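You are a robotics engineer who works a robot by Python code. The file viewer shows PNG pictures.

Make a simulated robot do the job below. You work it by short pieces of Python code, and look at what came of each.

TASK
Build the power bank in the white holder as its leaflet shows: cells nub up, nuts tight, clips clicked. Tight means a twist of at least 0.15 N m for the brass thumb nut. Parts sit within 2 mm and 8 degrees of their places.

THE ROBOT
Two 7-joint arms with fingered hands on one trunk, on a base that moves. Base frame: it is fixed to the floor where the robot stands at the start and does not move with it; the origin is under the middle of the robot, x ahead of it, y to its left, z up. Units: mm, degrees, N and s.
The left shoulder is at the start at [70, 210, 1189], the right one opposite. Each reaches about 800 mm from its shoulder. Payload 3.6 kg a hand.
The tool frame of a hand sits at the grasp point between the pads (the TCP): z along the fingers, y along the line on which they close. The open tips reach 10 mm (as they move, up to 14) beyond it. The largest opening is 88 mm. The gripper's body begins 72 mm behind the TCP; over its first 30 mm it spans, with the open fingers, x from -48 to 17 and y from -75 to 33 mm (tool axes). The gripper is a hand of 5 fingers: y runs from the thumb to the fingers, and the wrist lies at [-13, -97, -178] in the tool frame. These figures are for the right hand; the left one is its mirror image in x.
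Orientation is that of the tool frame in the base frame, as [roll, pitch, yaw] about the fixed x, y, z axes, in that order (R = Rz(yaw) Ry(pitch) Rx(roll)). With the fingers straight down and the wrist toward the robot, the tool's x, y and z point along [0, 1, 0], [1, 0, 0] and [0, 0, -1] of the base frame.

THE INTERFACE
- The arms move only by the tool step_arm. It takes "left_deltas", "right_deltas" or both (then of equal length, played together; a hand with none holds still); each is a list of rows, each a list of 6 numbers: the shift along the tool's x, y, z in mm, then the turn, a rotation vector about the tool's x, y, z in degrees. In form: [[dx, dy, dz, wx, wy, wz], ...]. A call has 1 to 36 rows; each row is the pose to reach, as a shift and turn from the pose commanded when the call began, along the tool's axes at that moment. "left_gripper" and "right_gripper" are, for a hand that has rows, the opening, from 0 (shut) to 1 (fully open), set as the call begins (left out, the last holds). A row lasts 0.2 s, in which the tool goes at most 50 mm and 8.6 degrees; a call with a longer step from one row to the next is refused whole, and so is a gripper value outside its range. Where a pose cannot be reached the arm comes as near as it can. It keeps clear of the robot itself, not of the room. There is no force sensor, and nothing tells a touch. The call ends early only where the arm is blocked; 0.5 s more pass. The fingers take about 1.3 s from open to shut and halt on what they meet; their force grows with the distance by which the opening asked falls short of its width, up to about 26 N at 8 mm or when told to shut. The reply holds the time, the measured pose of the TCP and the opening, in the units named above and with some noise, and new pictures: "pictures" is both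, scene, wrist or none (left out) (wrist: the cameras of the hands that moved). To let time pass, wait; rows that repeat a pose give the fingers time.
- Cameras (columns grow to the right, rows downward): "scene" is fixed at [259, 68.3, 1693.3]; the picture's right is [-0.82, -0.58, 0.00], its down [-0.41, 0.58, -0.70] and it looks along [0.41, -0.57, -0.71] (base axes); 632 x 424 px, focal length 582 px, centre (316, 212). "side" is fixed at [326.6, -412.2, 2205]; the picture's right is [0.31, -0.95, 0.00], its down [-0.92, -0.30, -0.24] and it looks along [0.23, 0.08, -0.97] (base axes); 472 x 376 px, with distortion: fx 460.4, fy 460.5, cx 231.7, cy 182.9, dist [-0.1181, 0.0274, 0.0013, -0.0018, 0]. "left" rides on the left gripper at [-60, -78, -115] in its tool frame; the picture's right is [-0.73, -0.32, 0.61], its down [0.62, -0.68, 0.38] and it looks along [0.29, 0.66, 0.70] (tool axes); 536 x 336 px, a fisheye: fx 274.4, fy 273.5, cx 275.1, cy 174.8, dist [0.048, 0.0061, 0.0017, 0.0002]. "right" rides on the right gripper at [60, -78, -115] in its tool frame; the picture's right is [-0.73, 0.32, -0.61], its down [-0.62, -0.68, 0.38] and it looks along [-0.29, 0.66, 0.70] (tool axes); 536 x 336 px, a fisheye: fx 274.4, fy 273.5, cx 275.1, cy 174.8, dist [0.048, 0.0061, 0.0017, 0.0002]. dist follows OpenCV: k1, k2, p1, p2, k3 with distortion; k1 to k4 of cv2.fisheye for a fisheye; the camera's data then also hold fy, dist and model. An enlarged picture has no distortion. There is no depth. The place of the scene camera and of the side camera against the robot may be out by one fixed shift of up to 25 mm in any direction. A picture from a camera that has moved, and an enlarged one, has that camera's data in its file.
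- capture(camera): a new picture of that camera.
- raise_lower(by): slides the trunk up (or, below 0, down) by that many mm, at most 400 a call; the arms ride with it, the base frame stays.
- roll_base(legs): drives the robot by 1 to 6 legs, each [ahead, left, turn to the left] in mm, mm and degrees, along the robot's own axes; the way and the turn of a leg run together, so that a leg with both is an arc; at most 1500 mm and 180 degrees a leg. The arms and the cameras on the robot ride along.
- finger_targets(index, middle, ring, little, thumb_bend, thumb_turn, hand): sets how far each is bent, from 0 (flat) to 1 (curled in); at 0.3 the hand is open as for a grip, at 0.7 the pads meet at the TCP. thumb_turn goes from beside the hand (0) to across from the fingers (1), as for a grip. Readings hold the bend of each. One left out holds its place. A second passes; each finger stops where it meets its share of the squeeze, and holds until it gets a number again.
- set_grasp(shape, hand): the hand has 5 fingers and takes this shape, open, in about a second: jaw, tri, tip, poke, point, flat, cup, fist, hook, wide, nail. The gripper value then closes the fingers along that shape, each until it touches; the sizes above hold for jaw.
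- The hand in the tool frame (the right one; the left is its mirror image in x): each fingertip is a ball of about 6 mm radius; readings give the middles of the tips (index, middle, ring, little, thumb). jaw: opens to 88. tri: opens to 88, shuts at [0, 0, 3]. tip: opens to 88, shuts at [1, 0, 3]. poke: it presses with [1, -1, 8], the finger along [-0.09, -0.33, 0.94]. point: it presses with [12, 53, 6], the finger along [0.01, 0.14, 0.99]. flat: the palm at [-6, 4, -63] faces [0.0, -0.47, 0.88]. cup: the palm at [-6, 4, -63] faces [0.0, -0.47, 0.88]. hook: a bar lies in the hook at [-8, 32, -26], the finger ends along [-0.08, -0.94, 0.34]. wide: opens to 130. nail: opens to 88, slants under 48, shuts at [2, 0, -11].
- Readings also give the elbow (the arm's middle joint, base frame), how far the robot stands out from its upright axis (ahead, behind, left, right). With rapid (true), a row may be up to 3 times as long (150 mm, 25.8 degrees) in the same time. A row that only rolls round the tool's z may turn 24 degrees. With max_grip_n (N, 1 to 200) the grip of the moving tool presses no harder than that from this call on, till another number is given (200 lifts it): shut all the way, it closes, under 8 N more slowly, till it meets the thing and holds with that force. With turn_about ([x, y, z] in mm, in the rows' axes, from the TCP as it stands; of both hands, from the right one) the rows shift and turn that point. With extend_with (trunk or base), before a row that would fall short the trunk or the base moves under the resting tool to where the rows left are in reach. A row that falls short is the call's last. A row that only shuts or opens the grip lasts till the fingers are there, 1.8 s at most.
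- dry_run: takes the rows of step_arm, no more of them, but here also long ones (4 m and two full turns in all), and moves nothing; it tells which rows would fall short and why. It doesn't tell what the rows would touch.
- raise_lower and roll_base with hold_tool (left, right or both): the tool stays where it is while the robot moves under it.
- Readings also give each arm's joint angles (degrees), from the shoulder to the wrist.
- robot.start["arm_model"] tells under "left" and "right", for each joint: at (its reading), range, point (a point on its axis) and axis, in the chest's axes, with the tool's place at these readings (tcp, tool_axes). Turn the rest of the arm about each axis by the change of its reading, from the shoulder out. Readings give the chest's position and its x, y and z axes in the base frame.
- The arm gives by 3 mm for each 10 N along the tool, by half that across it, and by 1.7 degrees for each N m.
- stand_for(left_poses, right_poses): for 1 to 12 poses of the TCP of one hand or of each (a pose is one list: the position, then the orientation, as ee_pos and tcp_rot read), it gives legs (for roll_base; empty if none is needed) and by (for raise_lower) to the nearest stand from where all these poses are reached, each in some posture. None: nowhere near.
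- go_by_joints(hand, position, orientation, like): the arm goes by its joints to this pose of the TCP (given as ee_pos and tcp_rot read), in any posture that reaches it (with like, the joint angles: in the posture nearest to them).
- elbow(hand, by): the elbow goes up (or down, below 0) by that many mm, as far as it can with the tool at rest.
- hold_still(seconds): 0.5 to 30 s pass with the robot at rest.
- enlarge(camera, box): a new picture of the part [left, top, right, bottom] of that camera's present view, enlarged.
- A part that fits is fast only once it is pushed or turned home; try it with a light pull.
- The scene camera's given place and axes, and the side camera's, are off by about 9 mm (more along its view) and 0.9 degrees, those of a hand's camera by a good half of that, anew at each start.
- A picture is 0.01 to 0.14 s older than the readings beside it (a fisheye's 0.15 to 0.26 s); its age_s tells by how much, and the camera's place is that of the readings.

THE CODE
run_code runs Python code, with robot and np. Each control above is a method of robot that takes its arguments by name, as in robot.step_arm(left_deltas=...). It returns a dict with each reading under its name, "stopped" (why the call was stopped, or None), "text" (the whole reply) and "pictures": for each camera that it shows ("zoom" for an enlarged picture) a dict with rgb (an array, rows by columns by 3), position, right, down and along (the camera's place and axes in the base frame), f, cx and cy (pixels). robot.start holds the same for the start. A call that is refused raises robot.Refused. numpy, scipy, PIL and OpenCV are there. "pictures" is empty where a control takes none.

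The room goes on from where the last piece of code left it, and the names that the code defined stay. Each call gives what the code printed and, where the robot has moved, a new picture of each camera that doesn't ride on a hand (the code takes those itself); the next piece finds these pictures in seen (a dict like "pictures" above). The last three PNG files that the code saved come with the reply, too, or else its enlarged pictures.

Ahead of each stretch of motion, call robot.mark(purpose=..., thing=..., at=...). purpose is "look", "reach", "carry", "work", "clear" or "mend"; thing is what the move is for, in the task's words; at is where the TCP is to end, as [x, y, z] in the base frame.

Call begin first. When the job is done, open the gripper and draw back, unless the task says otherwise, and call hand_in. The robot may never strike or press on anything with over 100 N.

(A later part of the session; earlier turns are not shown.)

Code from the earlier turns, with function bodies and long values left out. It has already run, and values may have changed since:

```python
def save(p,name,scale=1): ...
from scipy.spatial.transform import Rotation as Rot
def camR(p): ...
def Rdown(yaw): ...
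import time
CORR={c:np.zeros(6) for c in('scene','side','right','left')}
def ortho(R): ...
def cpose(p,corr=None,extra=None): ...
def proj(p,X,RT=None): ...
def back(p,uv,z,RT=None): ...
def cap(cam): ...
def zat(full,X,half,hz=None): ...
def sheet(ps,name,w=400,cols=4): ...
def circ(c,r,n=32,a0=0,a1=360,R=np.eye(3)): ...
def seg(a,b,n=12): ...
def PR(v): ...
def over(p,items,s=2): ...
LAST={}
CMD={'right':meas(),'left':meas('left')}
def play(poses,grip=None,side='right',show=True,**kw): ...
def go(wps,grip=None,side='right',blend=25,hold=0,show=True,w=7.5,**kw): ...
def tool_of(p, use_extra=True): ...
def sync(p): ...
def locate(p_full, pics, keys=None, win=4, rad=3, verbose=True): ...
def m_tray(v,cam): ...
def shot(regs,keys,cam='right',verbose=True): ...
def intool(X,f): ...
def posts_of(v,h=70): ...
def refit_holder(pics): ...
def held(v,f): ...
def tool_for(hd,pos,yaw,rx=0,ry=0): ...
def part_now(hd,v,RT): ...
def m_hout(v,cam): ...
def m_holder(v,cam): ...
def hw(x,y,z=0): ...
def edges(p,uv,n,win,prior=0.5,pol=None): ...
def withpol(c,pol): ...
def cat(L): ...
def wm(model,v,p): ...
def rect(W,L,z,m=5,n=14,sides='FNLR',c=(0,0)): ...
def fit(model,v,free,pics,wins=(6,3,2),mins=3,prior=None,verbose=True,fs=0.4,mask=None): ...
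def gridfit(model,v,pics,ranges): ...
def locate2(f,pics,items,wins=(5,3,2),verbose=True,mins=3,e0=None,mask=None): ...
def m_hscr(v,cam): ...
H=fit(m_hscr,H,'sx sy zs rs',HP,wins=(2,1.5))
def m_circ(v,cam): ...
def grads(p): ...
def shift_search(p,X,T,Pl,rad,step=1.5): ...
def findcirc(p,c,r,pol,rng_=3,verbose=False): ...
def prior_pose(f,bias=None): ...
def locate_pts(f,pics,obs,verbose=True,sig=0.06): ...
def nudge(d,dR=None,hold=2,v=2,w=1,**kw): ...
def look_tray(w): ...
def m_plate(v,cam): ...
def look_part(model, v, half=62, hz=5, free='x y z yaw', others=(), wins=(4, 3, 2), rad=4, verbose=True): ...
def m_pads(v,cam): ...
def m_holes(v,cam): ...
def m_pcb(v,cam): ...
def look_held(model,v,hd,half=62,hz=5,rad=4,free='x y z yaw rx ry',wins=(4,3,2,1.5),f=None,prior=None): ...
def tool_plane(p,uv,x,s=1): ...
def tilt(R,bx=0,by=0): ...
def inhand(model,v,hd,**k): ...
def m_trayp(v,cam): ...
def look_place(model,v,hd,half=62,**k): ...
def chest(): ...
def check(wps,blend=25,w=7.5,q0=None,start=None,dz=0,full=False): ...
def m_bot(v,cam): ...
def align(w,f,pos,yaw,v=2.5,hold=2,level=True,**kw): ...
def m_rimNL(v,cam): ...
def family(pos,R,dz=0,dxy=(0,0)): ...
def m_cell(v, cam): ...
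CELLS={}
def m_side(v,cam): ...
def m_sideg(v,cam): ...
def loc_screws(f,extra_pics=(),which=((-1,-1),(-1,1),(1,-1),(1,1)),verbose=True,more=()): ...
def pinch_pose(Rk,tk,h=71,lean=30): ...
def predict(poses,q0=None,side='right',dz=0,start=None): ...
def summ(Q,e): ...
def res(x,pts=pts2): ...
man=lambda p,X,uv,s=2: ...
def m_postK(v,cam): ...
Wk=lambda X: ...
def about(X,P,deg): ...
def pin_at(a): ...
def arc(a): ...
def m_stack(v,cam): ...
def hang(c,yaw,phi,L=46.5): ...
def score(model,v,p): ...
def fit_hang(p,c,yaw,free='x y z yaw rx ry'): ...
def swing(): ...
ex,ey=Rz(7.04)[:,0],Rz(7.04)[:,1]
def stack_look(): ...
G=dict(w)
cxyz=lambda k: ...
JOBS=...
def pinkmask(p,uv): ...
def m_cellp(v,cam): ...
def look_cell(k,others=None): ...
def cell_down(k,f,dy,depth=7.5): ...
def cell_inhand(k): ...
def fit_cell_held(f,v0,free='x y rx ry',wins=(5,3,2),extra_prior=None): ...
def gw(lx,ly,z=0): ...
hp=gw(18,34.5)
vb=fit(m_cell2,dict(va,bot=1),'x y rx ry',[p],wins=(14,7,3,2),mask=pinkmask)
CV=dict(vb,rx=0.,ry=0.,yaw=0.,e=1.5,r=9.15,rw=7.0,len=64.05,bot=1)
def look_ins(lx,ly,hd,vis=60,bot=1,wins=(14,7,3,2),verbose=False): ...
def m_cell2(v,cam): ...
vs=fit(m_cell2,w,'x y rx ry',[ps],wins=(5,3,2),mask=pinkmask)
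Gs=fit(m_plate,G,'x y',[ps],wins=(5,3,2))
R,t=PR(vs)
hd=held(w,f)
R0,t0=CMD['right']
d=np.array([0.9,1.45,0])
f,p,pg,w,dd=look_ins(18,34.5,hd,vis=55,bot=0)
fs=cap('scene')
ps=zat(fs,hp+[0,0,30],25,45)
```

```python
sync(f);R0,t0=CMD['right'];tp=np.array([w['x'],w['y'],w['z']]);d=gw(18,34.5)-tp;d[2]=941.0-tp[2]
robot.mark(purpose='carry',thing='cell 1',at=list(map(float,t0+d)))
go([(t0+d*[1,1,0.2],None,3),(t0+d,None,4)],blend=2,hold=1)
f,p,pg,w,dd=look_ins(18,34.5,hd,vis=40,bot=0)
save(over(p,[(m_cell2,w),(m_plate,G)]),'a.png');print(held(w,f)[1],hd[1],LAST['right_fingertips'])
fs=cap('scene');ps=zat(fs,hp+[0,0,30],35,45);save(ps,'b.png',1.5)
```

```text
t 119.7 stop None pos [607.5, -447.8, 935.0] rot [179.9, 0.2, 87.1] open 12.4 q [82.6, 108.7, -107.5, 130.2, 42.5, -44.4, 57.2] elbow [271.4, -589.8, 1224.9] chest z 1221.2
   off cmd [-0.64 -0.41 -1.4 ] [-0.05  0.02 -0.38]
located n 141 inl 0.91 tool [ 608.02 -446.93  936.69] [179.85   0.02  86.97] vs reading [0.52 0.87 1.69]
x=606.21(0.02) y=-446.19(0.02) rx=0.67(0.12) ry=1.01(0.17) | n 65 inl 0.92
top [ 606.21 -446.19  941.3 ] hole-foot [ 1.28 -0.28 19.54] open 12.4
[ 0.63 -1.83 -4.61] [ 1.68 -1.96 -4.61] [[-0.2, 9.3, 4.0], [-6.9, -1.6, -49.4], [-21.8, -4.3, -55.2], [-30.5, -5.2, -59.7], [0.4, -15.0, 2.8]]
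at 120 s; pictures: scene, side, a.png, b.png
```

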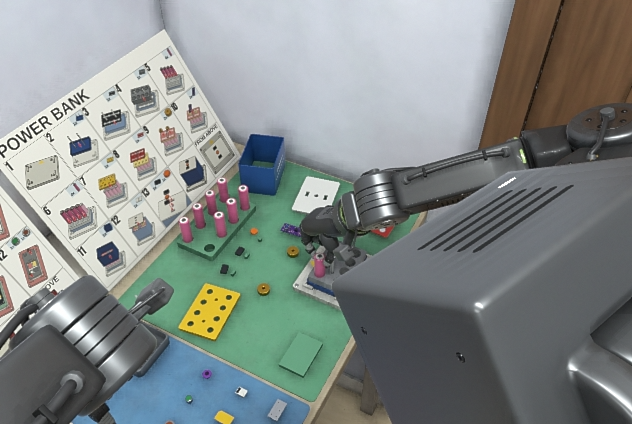

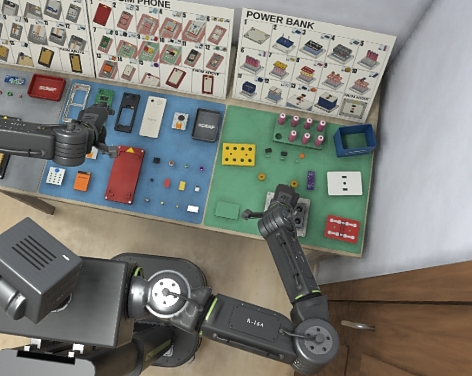

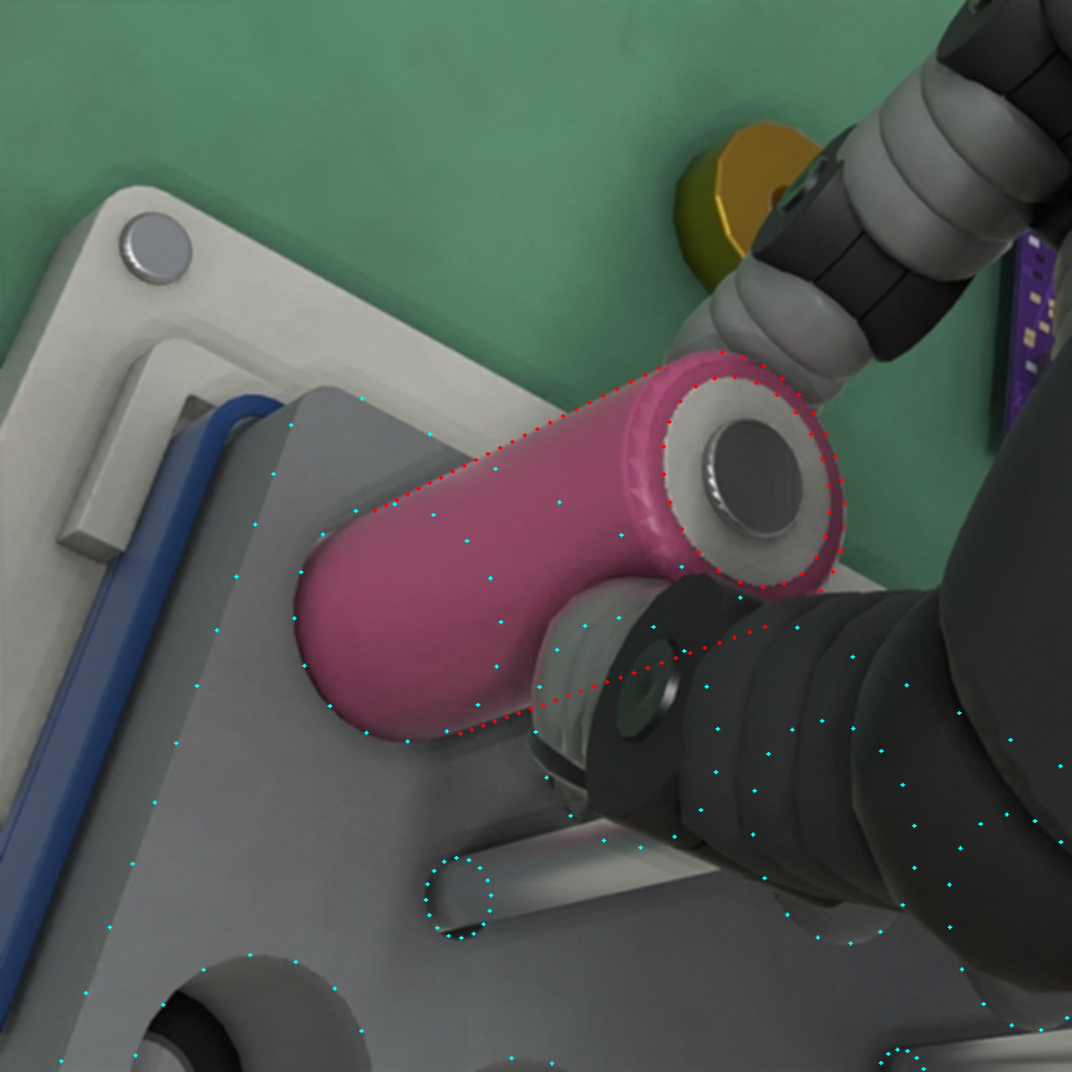

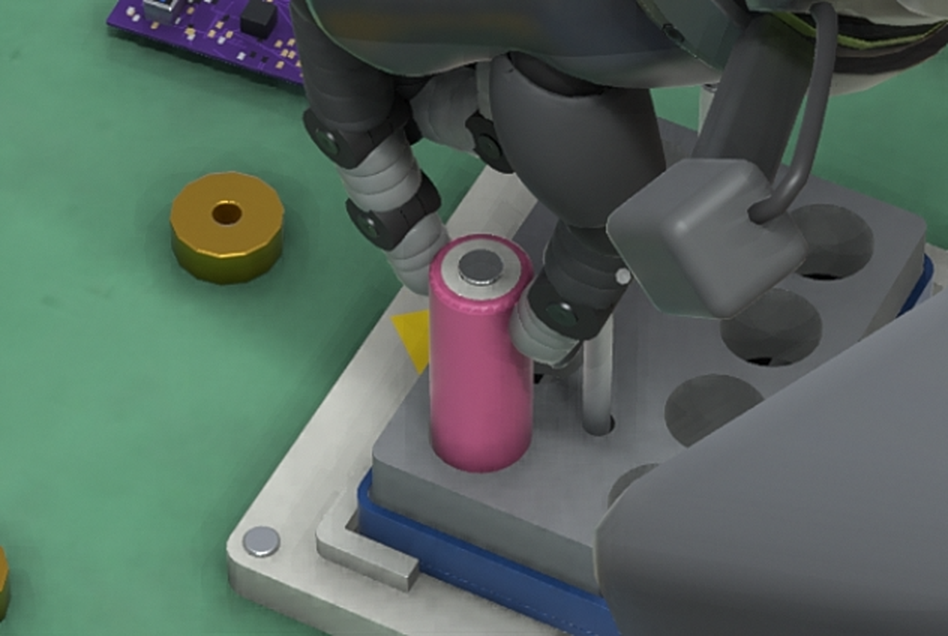

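```python
BIAS={'rack':np.zeros(3),'hold':np.array([-0.8,0.6,1.2])}
LEFT=[k for k in CELLS if k!='cN1']
def near_others(k):
    c=cxyz(k);L=[o for o in LEFT if o!=k];R,t=CMD['right']
    def vis(o):
        X=(cxyz(o)-t)@R;return X[0]>-12 and abs(X[1])<70 and X[0]<70
    return sorted([o for o in L if vis(o)],key=lambda o:np.linalg.norm(cxyz(o)-c))[:2]
def cell_fetch(n,f,zup=975):
    k,lx,ly,dy=JOBS[n];sync(f);R0,t0=CMD['right'];c=cxyz(k);R=Rdown(7+dy)
    robot.mark(purpose='clear',thing='cell %d'%n,at=[float(t0[0]),float(t0[1]),float(zup)])
    play([CMD['right']],grip=0.31,show=False)
    P=np.r_[c[:2],940]-BIAS['rack'];u=np.r_[(P-t0)[:2],0];u/=np.linalg.norm(u)
    wps=[(np.r_[t0[:2],max(962,t0[2]+12)],None,10),(np.r_[t0[:2],zup+3]+u*10,None,16),(np.r_[P[:2],zup-8]-u*22,R,38),(P,R,14)]
    Q=check(wps,blend=12);assert np.abs(Q[:,5]).min()>18
    robot.mark(purpose='reach',thing='cell %d'%(n+1),at=list(map(float,P)))
    go(wps,blend=12,hold=2,show=False)
    f,ps=look_cell(k,near_others(k));e=tool_of(f)[1]-P;print('arrive err',e.round(2));BIAS['rack']=0.5*BIAS['rack']+0.5*e
    return f,ps
def cell_grip(n,f):
    k,lx,ly,dy=JOBS[n];cell_down(k,f,dy)
    f,ps=look_cell(k,near_others(k));ct=intool(cxyz(k),f)[0]
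    if abs(ct[0]-0.5)>1.5 or abs(ct[1])>2.5:
        sync(f);nudge(CMD['right'][0]@np.r_[ct[0]-0.5,ct[1]+0.3,0]*0.8,hold=1,show=False);f,ps=look_cell(k,near_others(k))
    RT=tool_of(f);play([CMD['right']],grip=0.0,max_grip_n=9,show=False)
    time.sleep(0.3);f2=cap('right');prior_pose(f2);Rc,tc=cpose(f);R2=ortho(camR(f2))
    f2['extra']=np.r_[Rot.from_matrix(R2.T@Rc).as_rotvec(),R2.T@(tc-np.array(f2['position']))]-CORR['right']
    c=cxyz(k);p=zat(f2,c-[0,0,25],20,36);p['extra']=f2['extra']
    w=fit(m_cell2,dict(CV,x=c[0],y=c[1],z=c[2],bot=0,vis=48),'x y rx ry',[p],wins=(14,7,3,2),mask=pinkmask,prior={'rx':0.5,'ry':0.5});hd=held(w,f2)
    print('in hand',hd[1].round(2),'open',LAST['right_opening'],LAST['right_fingertips'][0],LAST['right_fingertips'][4]);LEFT.remove(k)
    return f2,p,w,hd
f,ps=cell_fetch(1,f)
a1=over(ps[0],[(m_cell,CELLS['cN2'])])
f,p,w,hd=cell_grip(1,f)
fs=cap('scene');ps=zat(fs,hw(0,10,40),50,45)
sheet([a1,over(p,[(m_cell2,w)]),over(ps,[(m_cell2,dict(CV,x=gw(18,34.5)[0],y=gw(18,34.5)[1],z=941.05,bot=0,vis=42))])],'a.png',w=620,cols=3)
```

```text
rows 12 min|q6| 37 max step 13 margin 13 err 0.0 end q [ 81.  73. -98.  78.  90. -37.   2.] elbow [ 455. -533. 1199.]
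located n 198 inl 0.98 tool [ 819.2  -432.62  939.24] [-179.78    0.01  107.01] vs reading [0.1  0.68 0.24]
cell in tool [[-1.47 -0.64 12.88]]
arrive err [ 0.23  1.61 -0.76]
located n 218 inl 0.97 tool [ 820.06 -436.18  923.82] [179.85  -0.18 107.  ] vs reading [1.36 0.72 0.52]
cell in tool [[ 2.2  -0.47 -2.53]]
located n 216 inl 0.97 tool [ 819.65 -435.37  922.45] [179.87  -0.22 106.97] vs reading [-0.65 -0.07  0.05]
cell in tool [[ 1.31 -0.31 -3.91]]
x=820.60(0.02) y=-434.27(0.02) rx=-0.60(0.06) ry=1.40(0.19) | n 62 inl 0.94
in hand [ 0.79  1.24 -3.91] open 14.7 [0.2, 12.8, 2.9] [0.3, -11.7, 2.2]
at 128 s; pictures: scene, side, a.png
```

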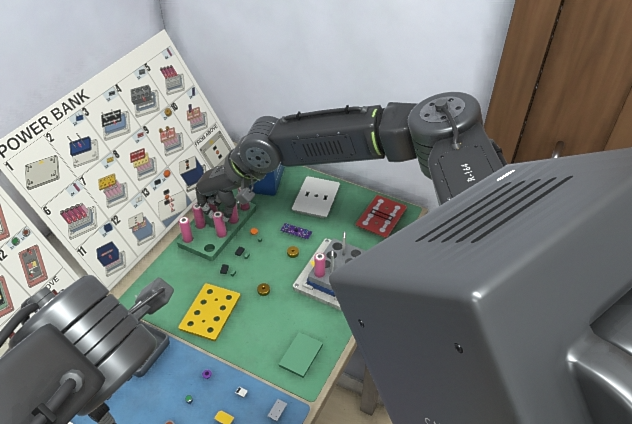

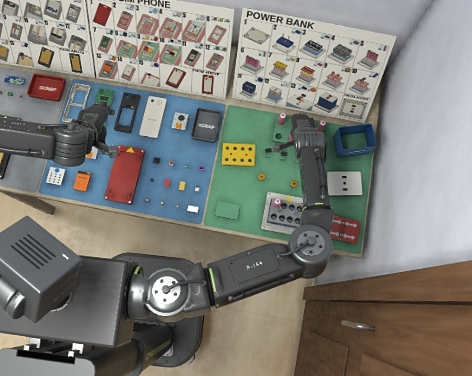

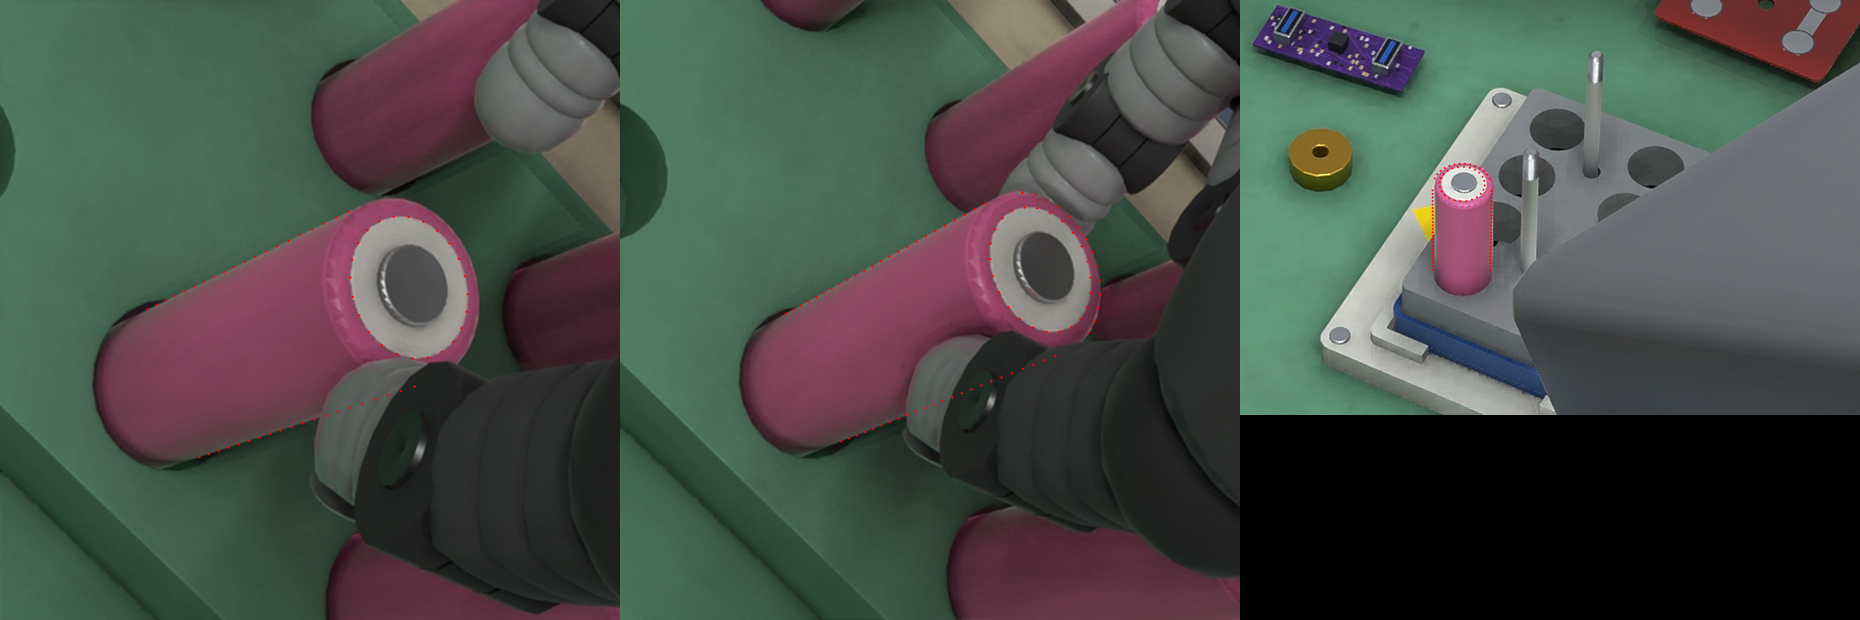

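```python
def ssync(f,k):
    R,t=tool_of(f);R0,t0=CMD['right'];print('   arm err',(t-t0).round(2))
    CMD['right']=(R0@Rot.from_rotvec(k*Rot.from_matrix(R0.T@R).as_rotvec()).as_matrix(),t0+k*(t-t0))
def upright_tool(hd,foot,R0,kk=1.0):
    # tool pose that puts the cell's foot at 'foot' with its axis upright
    ax=R0@hd[0][:,2];rv=np.cross(ax,[0,0,1]);R=Rot.from_rotvec(kk*rv).as_matrix()@R0
    return foot-R@(hd[1]+hd[0]@[0,0,-64.05]),R
def cell_carry(n,f,hd):
    k,lx,ly,dy=JOBS[n];ssync(f,0.7);R0,t0=CMD['right'];hp=gw(lx,ly);R=Rdown(7+dy)
    P,R=upright_tool(hd,hp+[0,0,4.5]-ey*(0.8 if ly<30 else 0),R,0.5);P=P-np.array([-1.0,0.3,0.6])
    if lx>0: wps=[(t0+[0,0,18],None,8),(t0+[-4,0,54],None,18),(P+ex*34+[0,0,12],R,36),(P,R,10)]
    else: wps=[(t0+[0,0,18],None,8),(t0+[0,0,75],None,22),(t0+[-40,0,104],None,36),(P-ex*0+[0,0,66],R,36),(P+[0,0,20],R,14),(P,R,10)]
    Q=check(wps,blend=14);assert np.abs(Q[:,5]).min()>18
    robot.mark(purpose='carry',thing='cell %d'%(n+1),at=list(map(float,P)))
    go(wps,blend=14,hold=2,show=False)
    f,p,pg,w,dd=look_ins(lx,ly,hd);print('   arm err',(tool_of(f)[1]-P).round(2));return f,p,pg,w,dd
f,p,pg,w,dd=cell_carry(1,f,hd)
def scene_ins(lx,ly,w):
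    fs=cap('scene');ps=zat(fs,gw(lx,ly,30),30,45);vs=fit(m_cell2,w,'x y rx ry',[ps],wins=(5,3,2),mask=pinkmask);Gs=fit(m_plate,G,'x y',[ps],wins=(5,3,2),mask=lambda p,uv:~pinkmask(p,uv));R,t=PR(vs);print('scene hole-foot',(PR(Gs)[0]@[lx,ly,0]+PR(Gs)[1]-(t+R@[0,0,-64.05])).round(2));return over(ps,[(m_cell2,vs),(m_plate,Gs)])
save(over(p,[(m_cell2,w),(m_plate,G)]),'a.png');save(scene_ins(18,11.5,w),'b.png')
```

```text
arm err [ 0.12 -0.45 -1.38]
rows 14 min|q6| 33 max step 9 margin 22 err 0.0 end q [  81.  113. -102.  122.   77.  -33.    8.] elbow [ 254. -587. 1236.]
located n 176 inl 0.77 tool [ 610.42 -469.8   960.6 ] [179.27  -0.36 106.61] vs reading [ 0.92  0.3  -1.6 ]
x=611.82(0.02) y=-468.59(0.02) rx=-0.68(0.04) ry=0.78(0.04) | n 78 inl 0.96
top [ 611.82 -468.59  964.53] hole-foot [-1.78  0.81 -3.69] open 12.9
   arm err [ 0.25  0.46 -0.22]
x=611.72(0.03) y=-469.32(0.04) rx=-0.64(0.09) ry=0.74(0.06) | n 83 inl 0.88
x=592.64(0.02) y=-482.91(0.02) | n 129 inl 0.89
scene hole-foot [-1.77  0.72 -3.69]
at 132 s; pictures: scene, side, a.png, b.png
```

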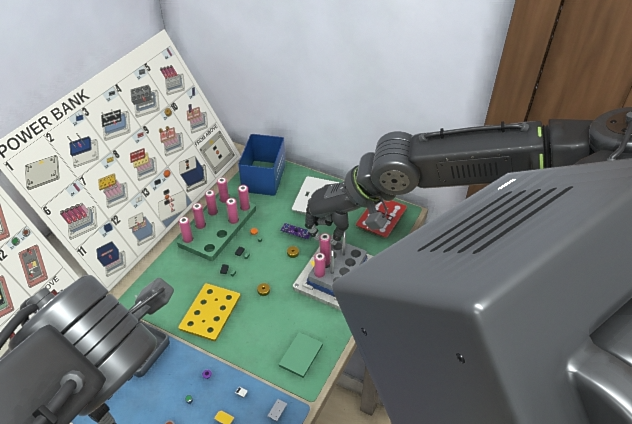

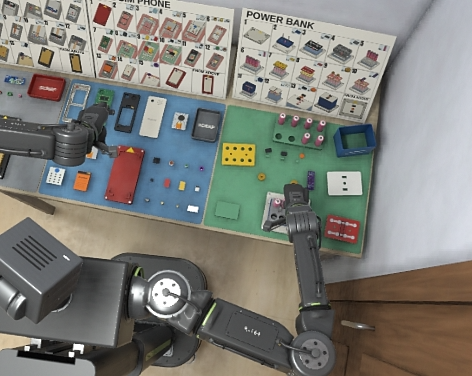

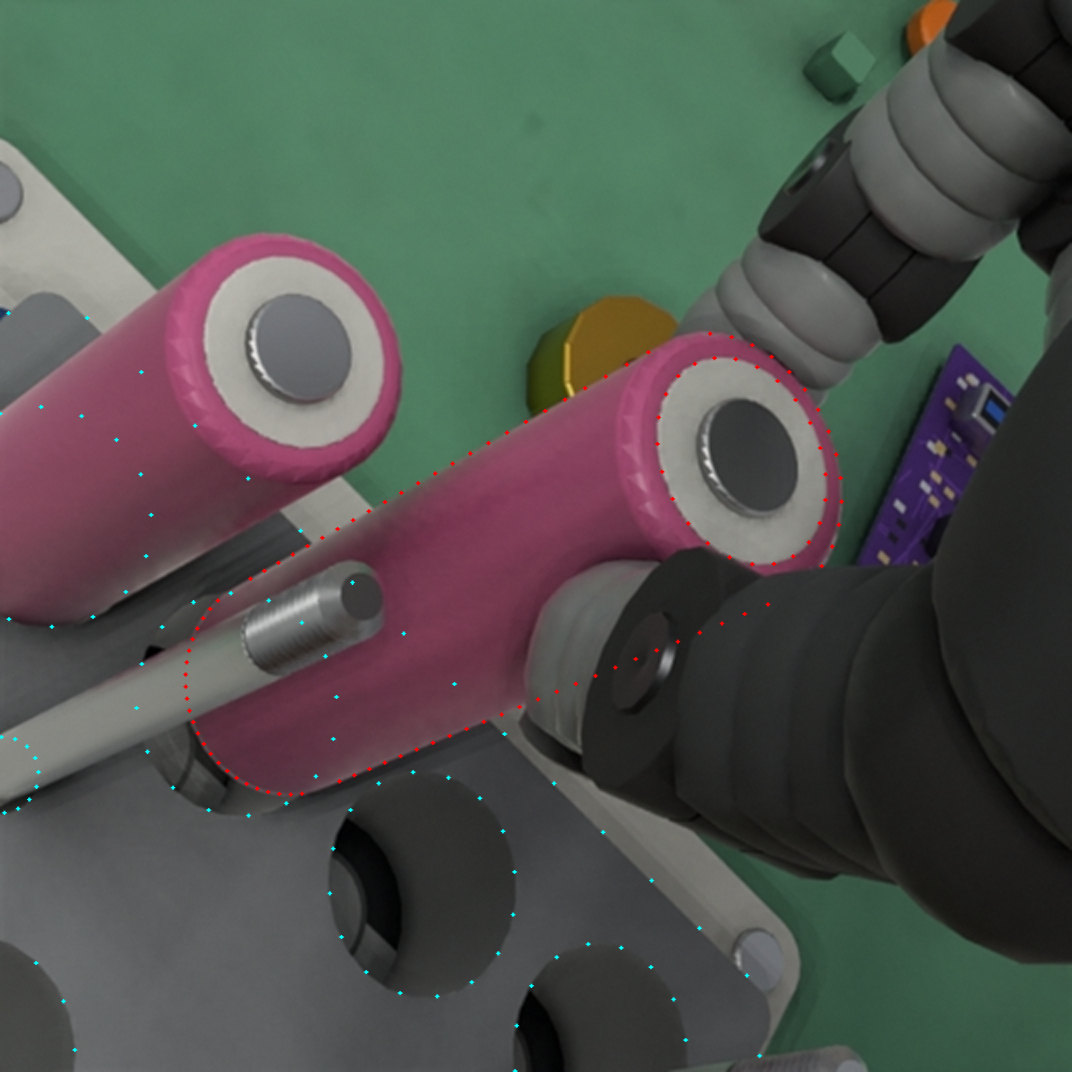

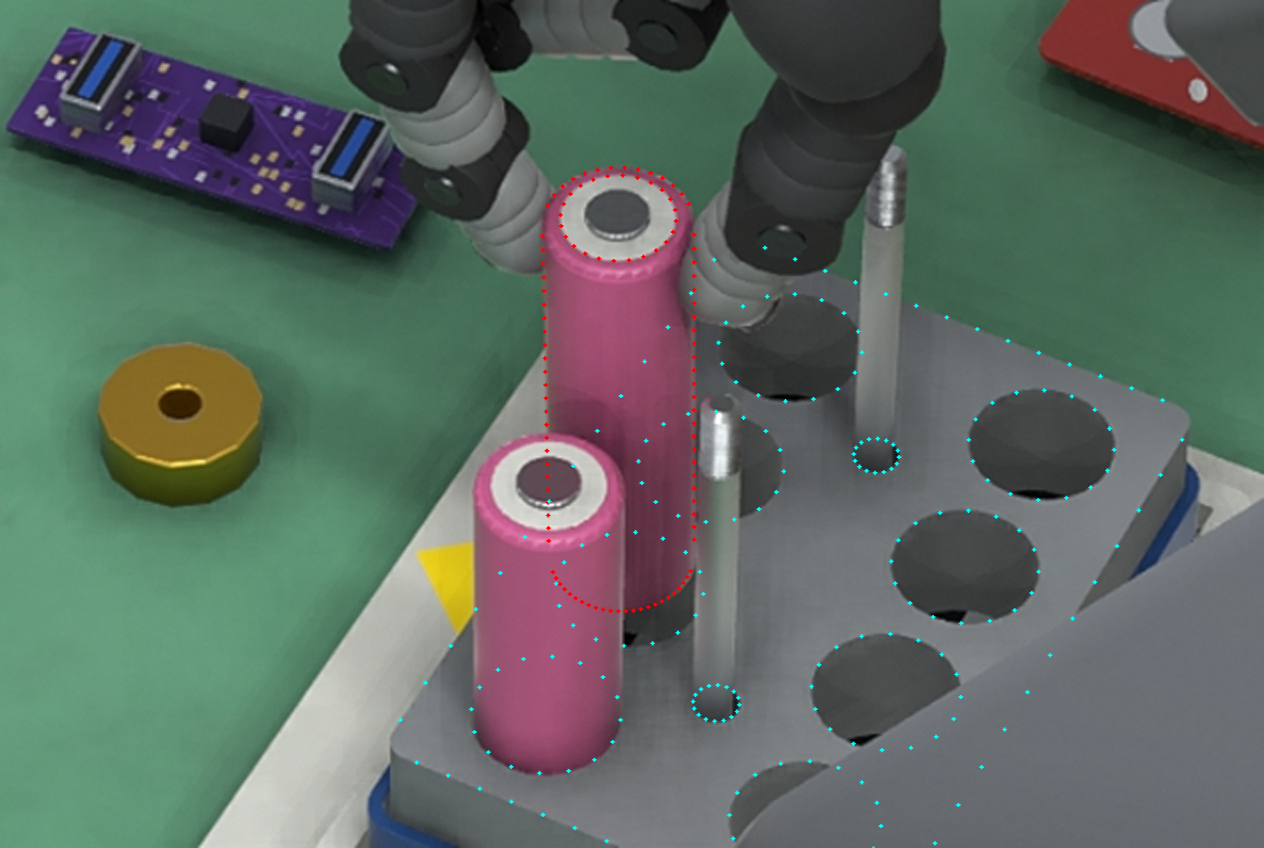

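```python
def cell_enter(n,f,w,dd,hd,k0=0.6):
    k,lx,ly,dy=JOBS[n]
    for it in range(3):
        if np.hypot(*dd[:2])<(0.7 if it==0 else 1.0): break
        t_=tool_of(f)[1];ssync(f,k0 if it==0 else 0.8);hd=held(w,f);R0,t0=CMD['right']
        P=t_+np.r_[dd[:2],dd[2]+1.6];robot.mark(purpose='carry',thing='cell %d'%(n+1),at=list(map(float,P)))
        go([(P,None,3)],hold=2,show=False);f,p,pg,w,dd=look_ins(lx,ly,hd,wins=(7,3,2))
    t_=tool_of(f)[1];ssync(f,0.8);hd=held(w,f);R0,t0=CMD['right'];P=t_+np.r_[dd[:2],0];dz=-dd[2]+3.2
    robot.mark(purpose='carry',thing='cell %d'%(n+1),at=list(map(float,P-[0,0,dz])))
    zs=[0,0.2]+list(np.linspace(0,dz,int(np.ceil(dz/1.3))+1)[1:])+[dz]
    play([(R0,P-[0,0,z]) for z in zs],show=False)
    f,p,pg,w2,dd=look_ins(lx,ly,hd,vis=55,bot=0,wins=(7,3,2));h2=held(w2,f);print('in-hand shift',(h2[1]-hd[1]).round(2))
    return f,p,w2,dd,hd
f,p,w,dd,hd=cell_enter(1,f,w,dd,hd)
save(over(p,[(m_cell2,w),(m_plate,G)]),'a.png')
```

```text
arm err [ 0.25  0.46 -0.22]
located n 172 inl 0.84 tool [ 608.88 -468.44  958.26] [179.33  -0.34 106.59] vs reading [ 0.18 -0.54  0.06]
x=610.33(0.02) y=-467.28(0.02) rx=-0.75(0.03) ry=0.88(0.04) | n 77 inl 0.97
top [ 610.33 -467.28  962.19] hole-foot [-0.18 -0.43 -1.35] open 12.9
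   arm err [ 0.24  0.54 -0.25]
located n 162 inl 0.88 tool [ 608.   -468.46  953.09] [179.44  -0.35 106.61] vs reading [-0.6   0.34 -0.21]
x=609.40(0.02) y=-467.22(0.02) rx=-1.29(0.08) ry=0.46(0.19) | n 56 inl 1.00
top [ 609.4  -467.22  957.02] hole-foot [0.29 0.13 3.81] open 12.9
in-hand shift [ 0.08 -0.04  0.  ]
at 134 s; pictures: scene, side, a.png
```

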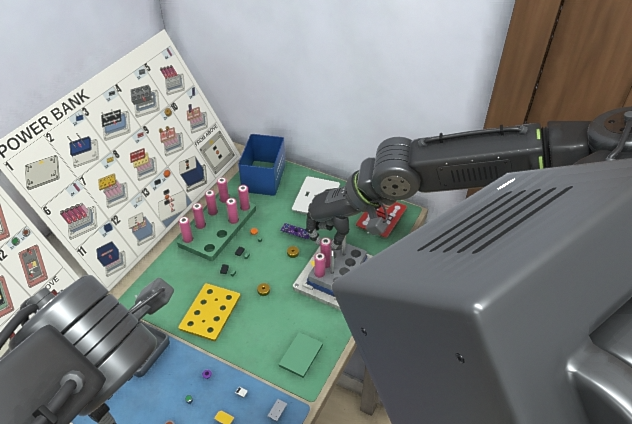

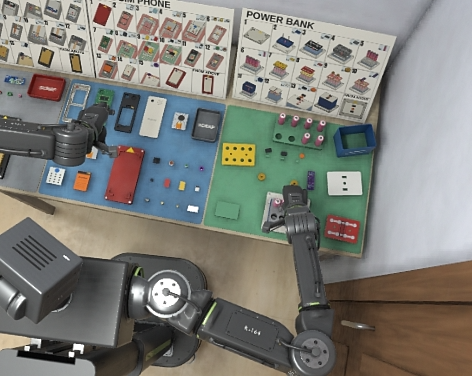

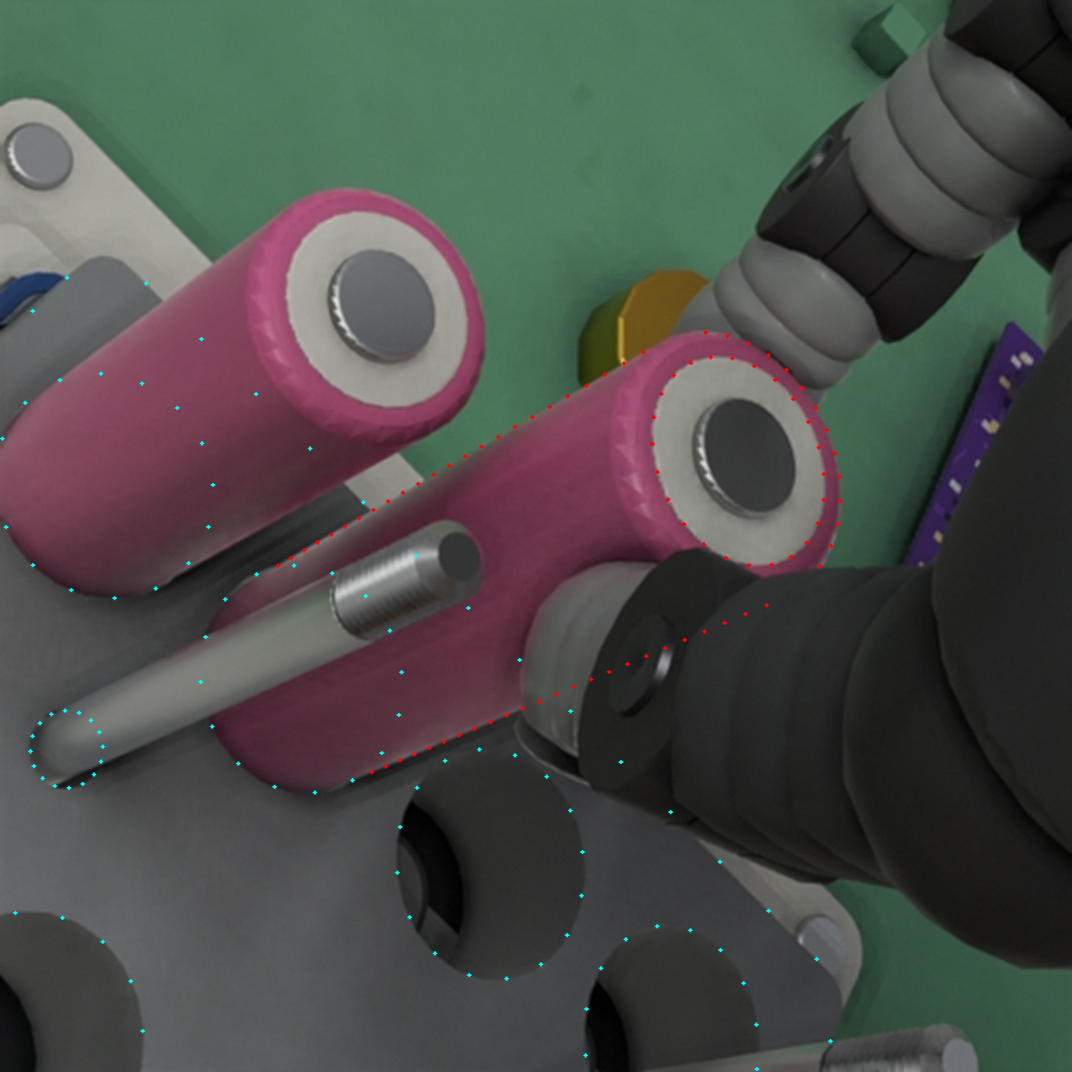

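```python
def cell_seat(n,f,w,hd,ztop=941.3):
    k,lx,ly,dy=JOBS[n];t_=tool_of(f)[1];ssync(f,0.7);R0,t0=CMD['right'];tp=np.array([w['x'],w['y'],w['z']]);d=gw(lx,ly)-tp;d[2]=ztop-tp[2]
    robot.mark(purpose='carry',thing='cell %d'%(n+1),at=list(map(float,t_+d)))
    go([(t_+d*[1,1,0.25],None,3),(t_+d,None,4.5)],blend=2,hold=1,show=False)
    f,p,pg,w,dd=look_ins(lx,ly,hd,vis=40,bot=0,wins=(7,3,2));sh=held(w,f)[1]-hd[1];print('in-hand shift',sh.round(2));assert np.abs(sh).max()<2.5
    return f,p,w
def cell_fetch(n,f,zup=975):
    k,lx,ly,dy=JOBS[n];t0=tool_of(f)[1];ssync(f,0.6);c=cxyz(k);R=Rdown(7+dy)
    robot.mark(purpose='clear',thing='cell %d'%n,at=[float(t0[0]),float(t0[1]),float(zup)])
    play([CMD['right']],grip=0.31,show=False)
    P=np.r_[c[:2],940]-np.array([0.8,0.5,-0.4]);u=np.r_[(P-t0)[:2],0];u/=np.linalg.norm(u)
    wps=[(np.r_[t0[:2],max(962,t0[2]+12)],None,10),(np.r_[t0[:2],zup+3]+u*10,None,16),(np.r_[P[:2],zup-8]-u*22,R,38),(P,R,14)]
    Q=check(wps,blend=12);assert np.abs(Q[:,5]).min()>18
    robot.mark(purpose='reach',thing='cell %d'%(n+1),at=list(map(float,P)))
    go(wps,blend=12,hold=2,show=False)
    return look_cell(k,near_others(k))
def cell_down(k,f,dy,depth=7.5):
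    ssync(f,0.3);R=Rdown(7+dy);P=cxyz(k)+[0,0,3.5-depth]-R@np.array([0.7,-0.3,0]);R0,t0=CMD['right']
    robot.mark(purpose='reach',thing='cell',at=list(map(float,P)))
    go([(np.r_[P[:2],t0[2]-7],R,6),(P,R,8)],blend=3,hold=1,show=False)
f,p,w=cell_seat(1,f,w,hd);a0=over(p,[(m_cell2,w),(m_plate,G)])
f,ps=cell_fetch(2,f)
f,p,w,hd=cell_grip(2,f);a1=over(p,[(m_cell2,w)]);assert 8<LAST['right_opening']<18
f,p,pg,w,dd=cell_carry(2,f,hd)
sheet([a0,a1,over(p,[(m_cell2,w),(m_plate,G)])],'a.png',w=620,cols=3)
```

```text
arm err [-0.7   0.42 -0.62]
located n 154 inl 0.84 tool [ 607.69 -470.19  937.93] [179.37  -0.26 106.56] vs reading [-0.01 -0.69  0.03]
x=608.98(0.02) y=-468.86(0.02) rx=-0.13(0.09) ry=-0.04(0.19) | n 47 inl 0.98
top [ 608.98 -468.86  941.85] hole-foot [ 0.13  0.47 19.  ] open 12.9
in-hand shift [ 0.2  -0.11 -0.  ]
   arm err [-0.08 -0.42  0.55]
rows 12 min|q6| 31 max step 9 margin 22 err 0.0 end q [ 82.  74. -98.  79.  72. -40.  31.] elbow [ 450. -537. 1200.]
located n 206 inl 0.94 tool [ 823.72 -473.17  941.83] [179.75   0.38  87.3 ] vs reading [0.72 1.13 0.33]
cell in tool [[-0.66  0.08 15.39]]
   arm err [0.68 1.27 1.43]
located n 204 inl 0.92 tool [ 823.94 -473.89  925.14] [179.77   0.42  87.3 ] vs reading [0.44 1.41 1.44]
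cell in tool [[-0.07 -0.1  -1.31]]
x=825.60(0.03) y=-474.82(0.02) rx=-0.20(0.12) ry=0.70(0.19) | n 68 inl 0.74
in hand [-0.86  1.71 -1.29] open 12.4 [-0.1, 11.8, 3.6] [0.4, -12.7, 2.1]
   arm err [-0.16  0.77  2.69]
rows 14 min|q6| 37 max step 9 margin 19 err 0.0 end q [  85.  114. -103.  125.   56.  -42.   41.] elbow [ 248. -587. 1226.]
located n 142 inl 0.85 tool [ 611.84 -491.68  961.05] [179.65  -0.13  86.9 ] vs reading [ 0.64  1.42 -0.85]
x=613.50(0.03) y=-492.41(0.03) rx=0.70(0.04) ry=1.51(0.04) | n 77 inl 0.91
top [ 613.5  -492.41  962.35] hole-foot [ 0.15  0.24 -1.52] open 12.3
   arm err [-0.09 -0.03 -2.4 ]
at 146 s; pictures: scene, side, a.png
```

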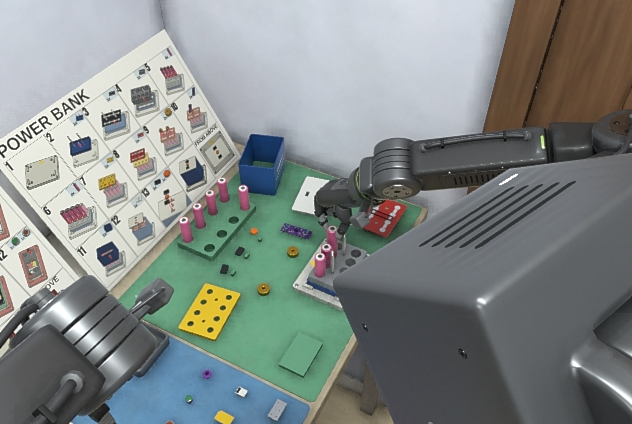

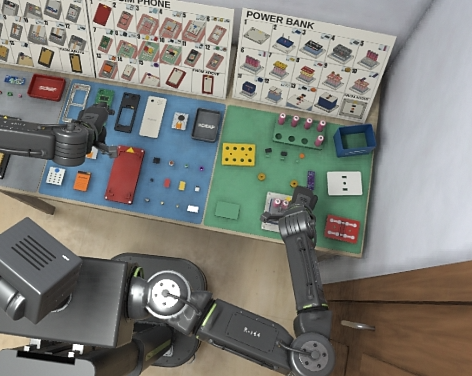

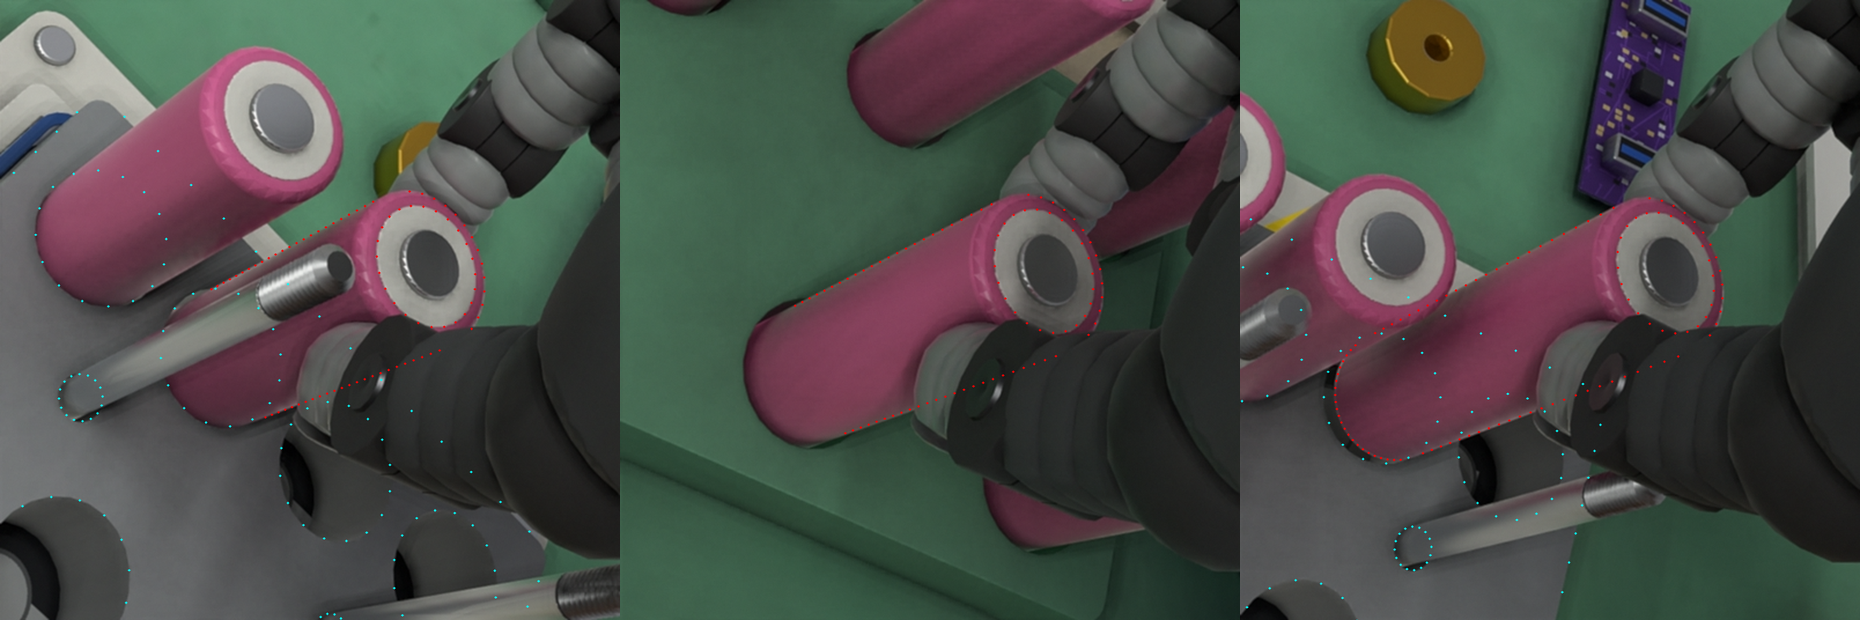

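```python
def m_ring(v,cam): return withpol(circ((0,0,0),v['rw'],64),(0,-1,-0.6))
def ringfit(f,v,free='x y z',half=12):
    c=np.array([v['x'],v['y'],v['z']]);q=zat(f,c,half,2);q['extra']=f['extra'];return q,fit(m_ring,v,free,[q],wins=(12,6,3),fs=0.8)
for ly in(34.5,11.5):
    c=gw(18,ly);q,r_=ringfit(f,dict(CV,x=c[0],y=c[1],z=941.05));print(c)
q,r_=ringfit(f,w);print(intool([r_['x'],r_['y'],r_['z']],f));save(over(q,[(m_ring,r_)]),'a.png')
w3=fit(m_cell2,w,'x y z rx ry',[p],wins=(5,3,2),mask=pinkmask);print(held(w3,f)[1])
save(scene_ins(18,-11.5,w),'b.png')
```

```text
x=606.56(0.08) y=-445.84(0.02) z=939.96(0.15) | n 64 inl 1.00
[ 606.36 -445.71  896.8 ]
x=609.35(0.09) y=-469.05(0.05) z=940.03(0.16) | n 64 inl 1.00
[ 609.16 -468.54  896.8 ]
x=612.44(0.14) y=-491.60(0.11) z=963.78(0.19) | n 52 inl 1.00
[[ 0.12  0.61 -2.74]]
x=612.74(0.13) y=-491.89(0.09) z=963.29(0.16) rx=0.52(0.04) ry=1.11(0.07) | n 76 inl 0.99
[-0.15  0.92 -2.24]
x=612.85(0.03) y=-493.24(0.04) rx=0.62(0.10) ry=1.02(0.06) | n 76 inl 0.92
x=592.56(0.03) y=-482.89(0.03) | n 80 inl 0.90
scene hole-foot [ 0.12  0.43 -1.51]
at 146 s; pictures: a.png, b.png
```

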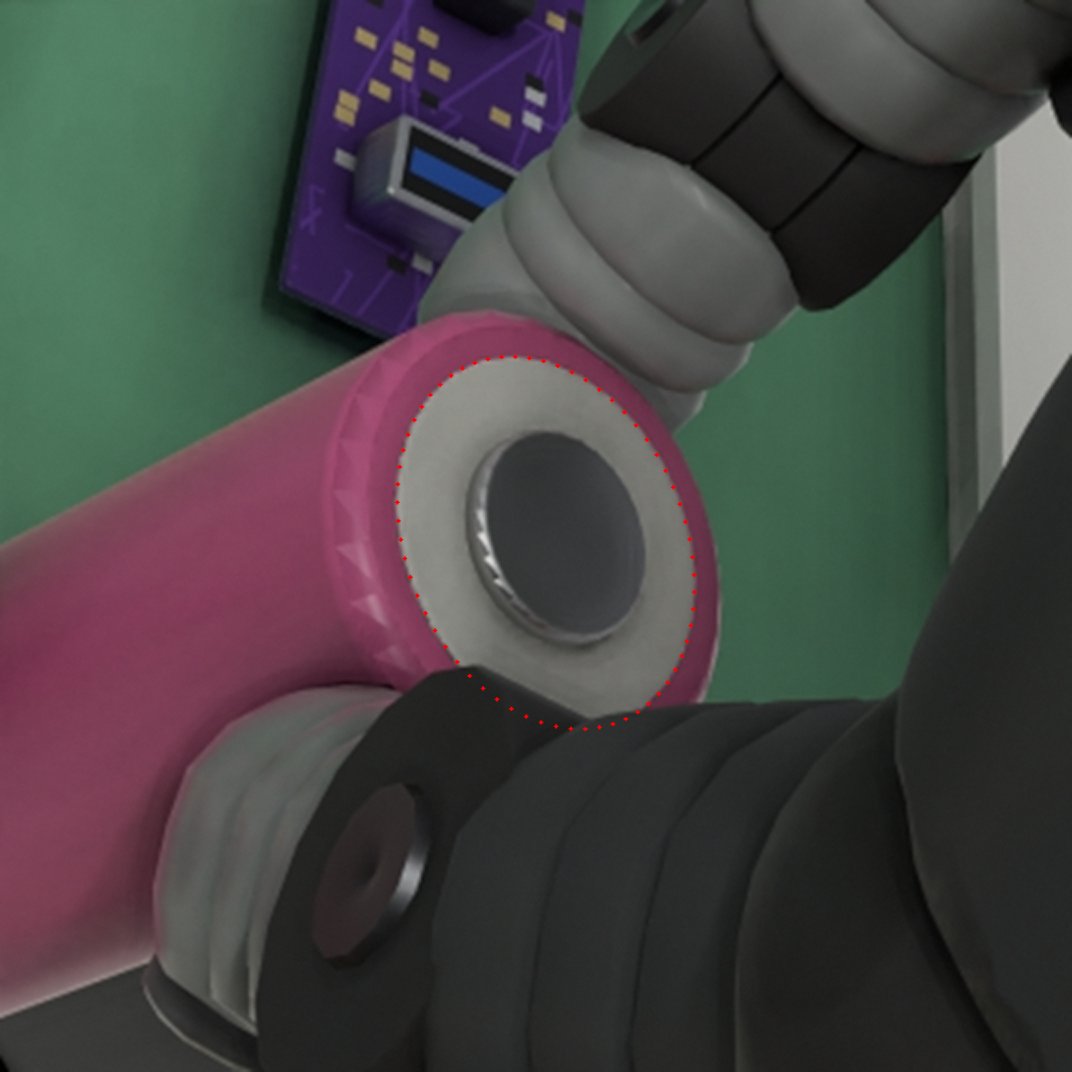

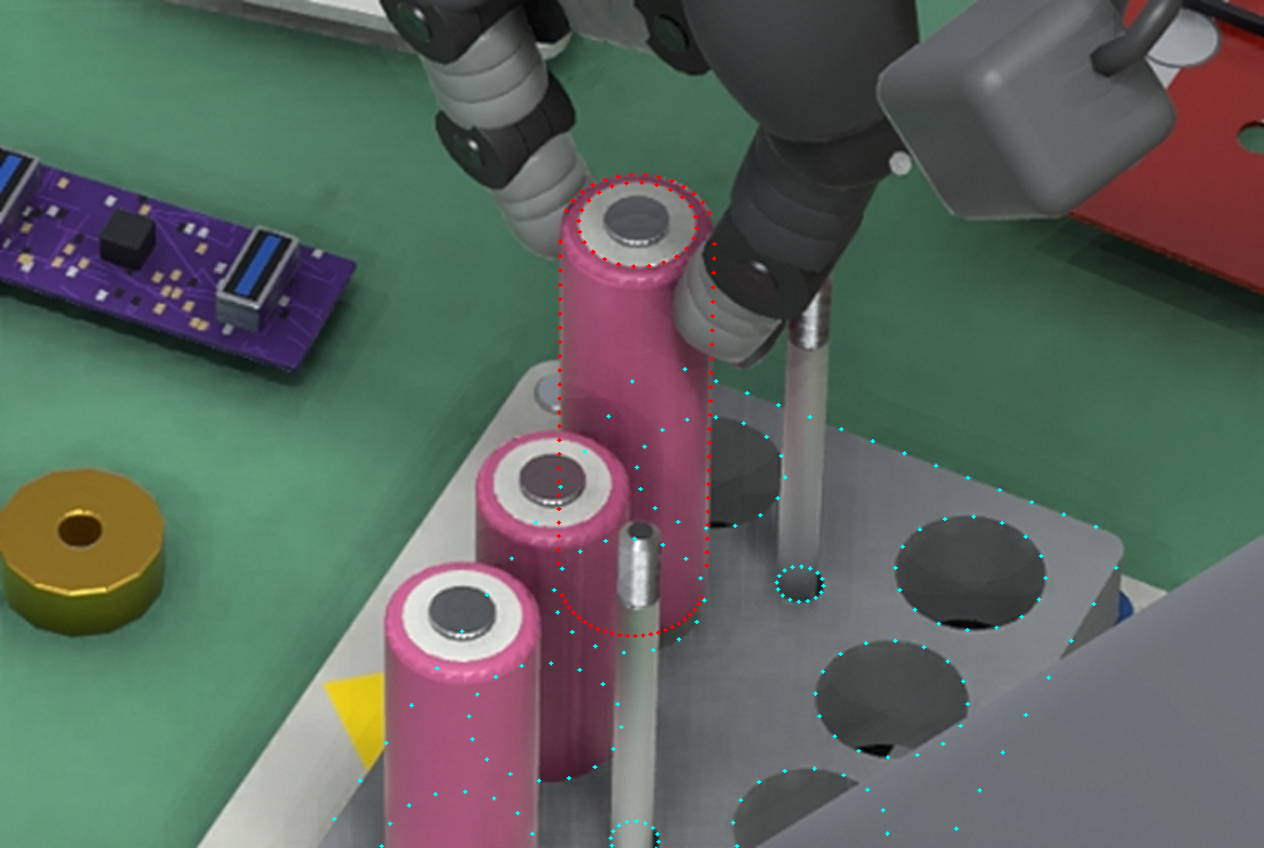

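```python
def redepth(f,p,w,lx,ly,kz=0.8):
    q,r_=ringfit(f,w);z=w['z']+kz*(r_['z']+0.4-w['z']);c=back(q,proj(q,[r_['x'],r_['y'],r_['z']]),z)[0]
    w=fit(m_cell2,dict(w,x=c[0],y=c[1],z=z),'x y rx ry',[p],wins=(12,7,3,2),mask=pinkmask);R,t=PR(w);dd=gw(lx,ly)-(t+R@[0,0,-64.05]);hd=held(w,f)
    print('redepth: in hand',hd[1].round(2),'hole-foot',dd.round(2));return w,dd,hd
w,dd,hd=redepth(f,p,w,18,-11.5)
f,p,w,dd,hd=cell_enter(2,f,w,dd,hd)
save(over(p,[(m_cell2,w),(m_plate,G)]),'a.png')
```

```text
x=612.44(0.14) y=-491.61(0.11) z=963.78(0.19) | n 52 inl 1.00
x=612.34(0.03) y=-491.60(0.02) rx=0.42(0.04) ry=0.90(0.04) | n 75 inl 0.97
redepth: in hand [ 0.11  0.51 -2.76] hole-foot [ 0.64 -0.24 -2.97]
   arm err [-0.09 -0.03 -2.4 ]
located n 138 inl 0.82 tool [ 612.94 -491.82  955.84] [179.63  -0.14  86.88] vs reading [0.24 0.28 0.24]
x=613.45(0.02) y=-491.70(0.02) rx=0.79(0.14) ry=1.47(0.15) | n 54 inl 0.96
top [ 613.45 -491.7   958.61] hole-foot [ 0.16 -0.57  2.21] open 12.3
in-hand shift [0.04 0.02 0.  ]
at 148 s; pictures: scene, side, a.png
```

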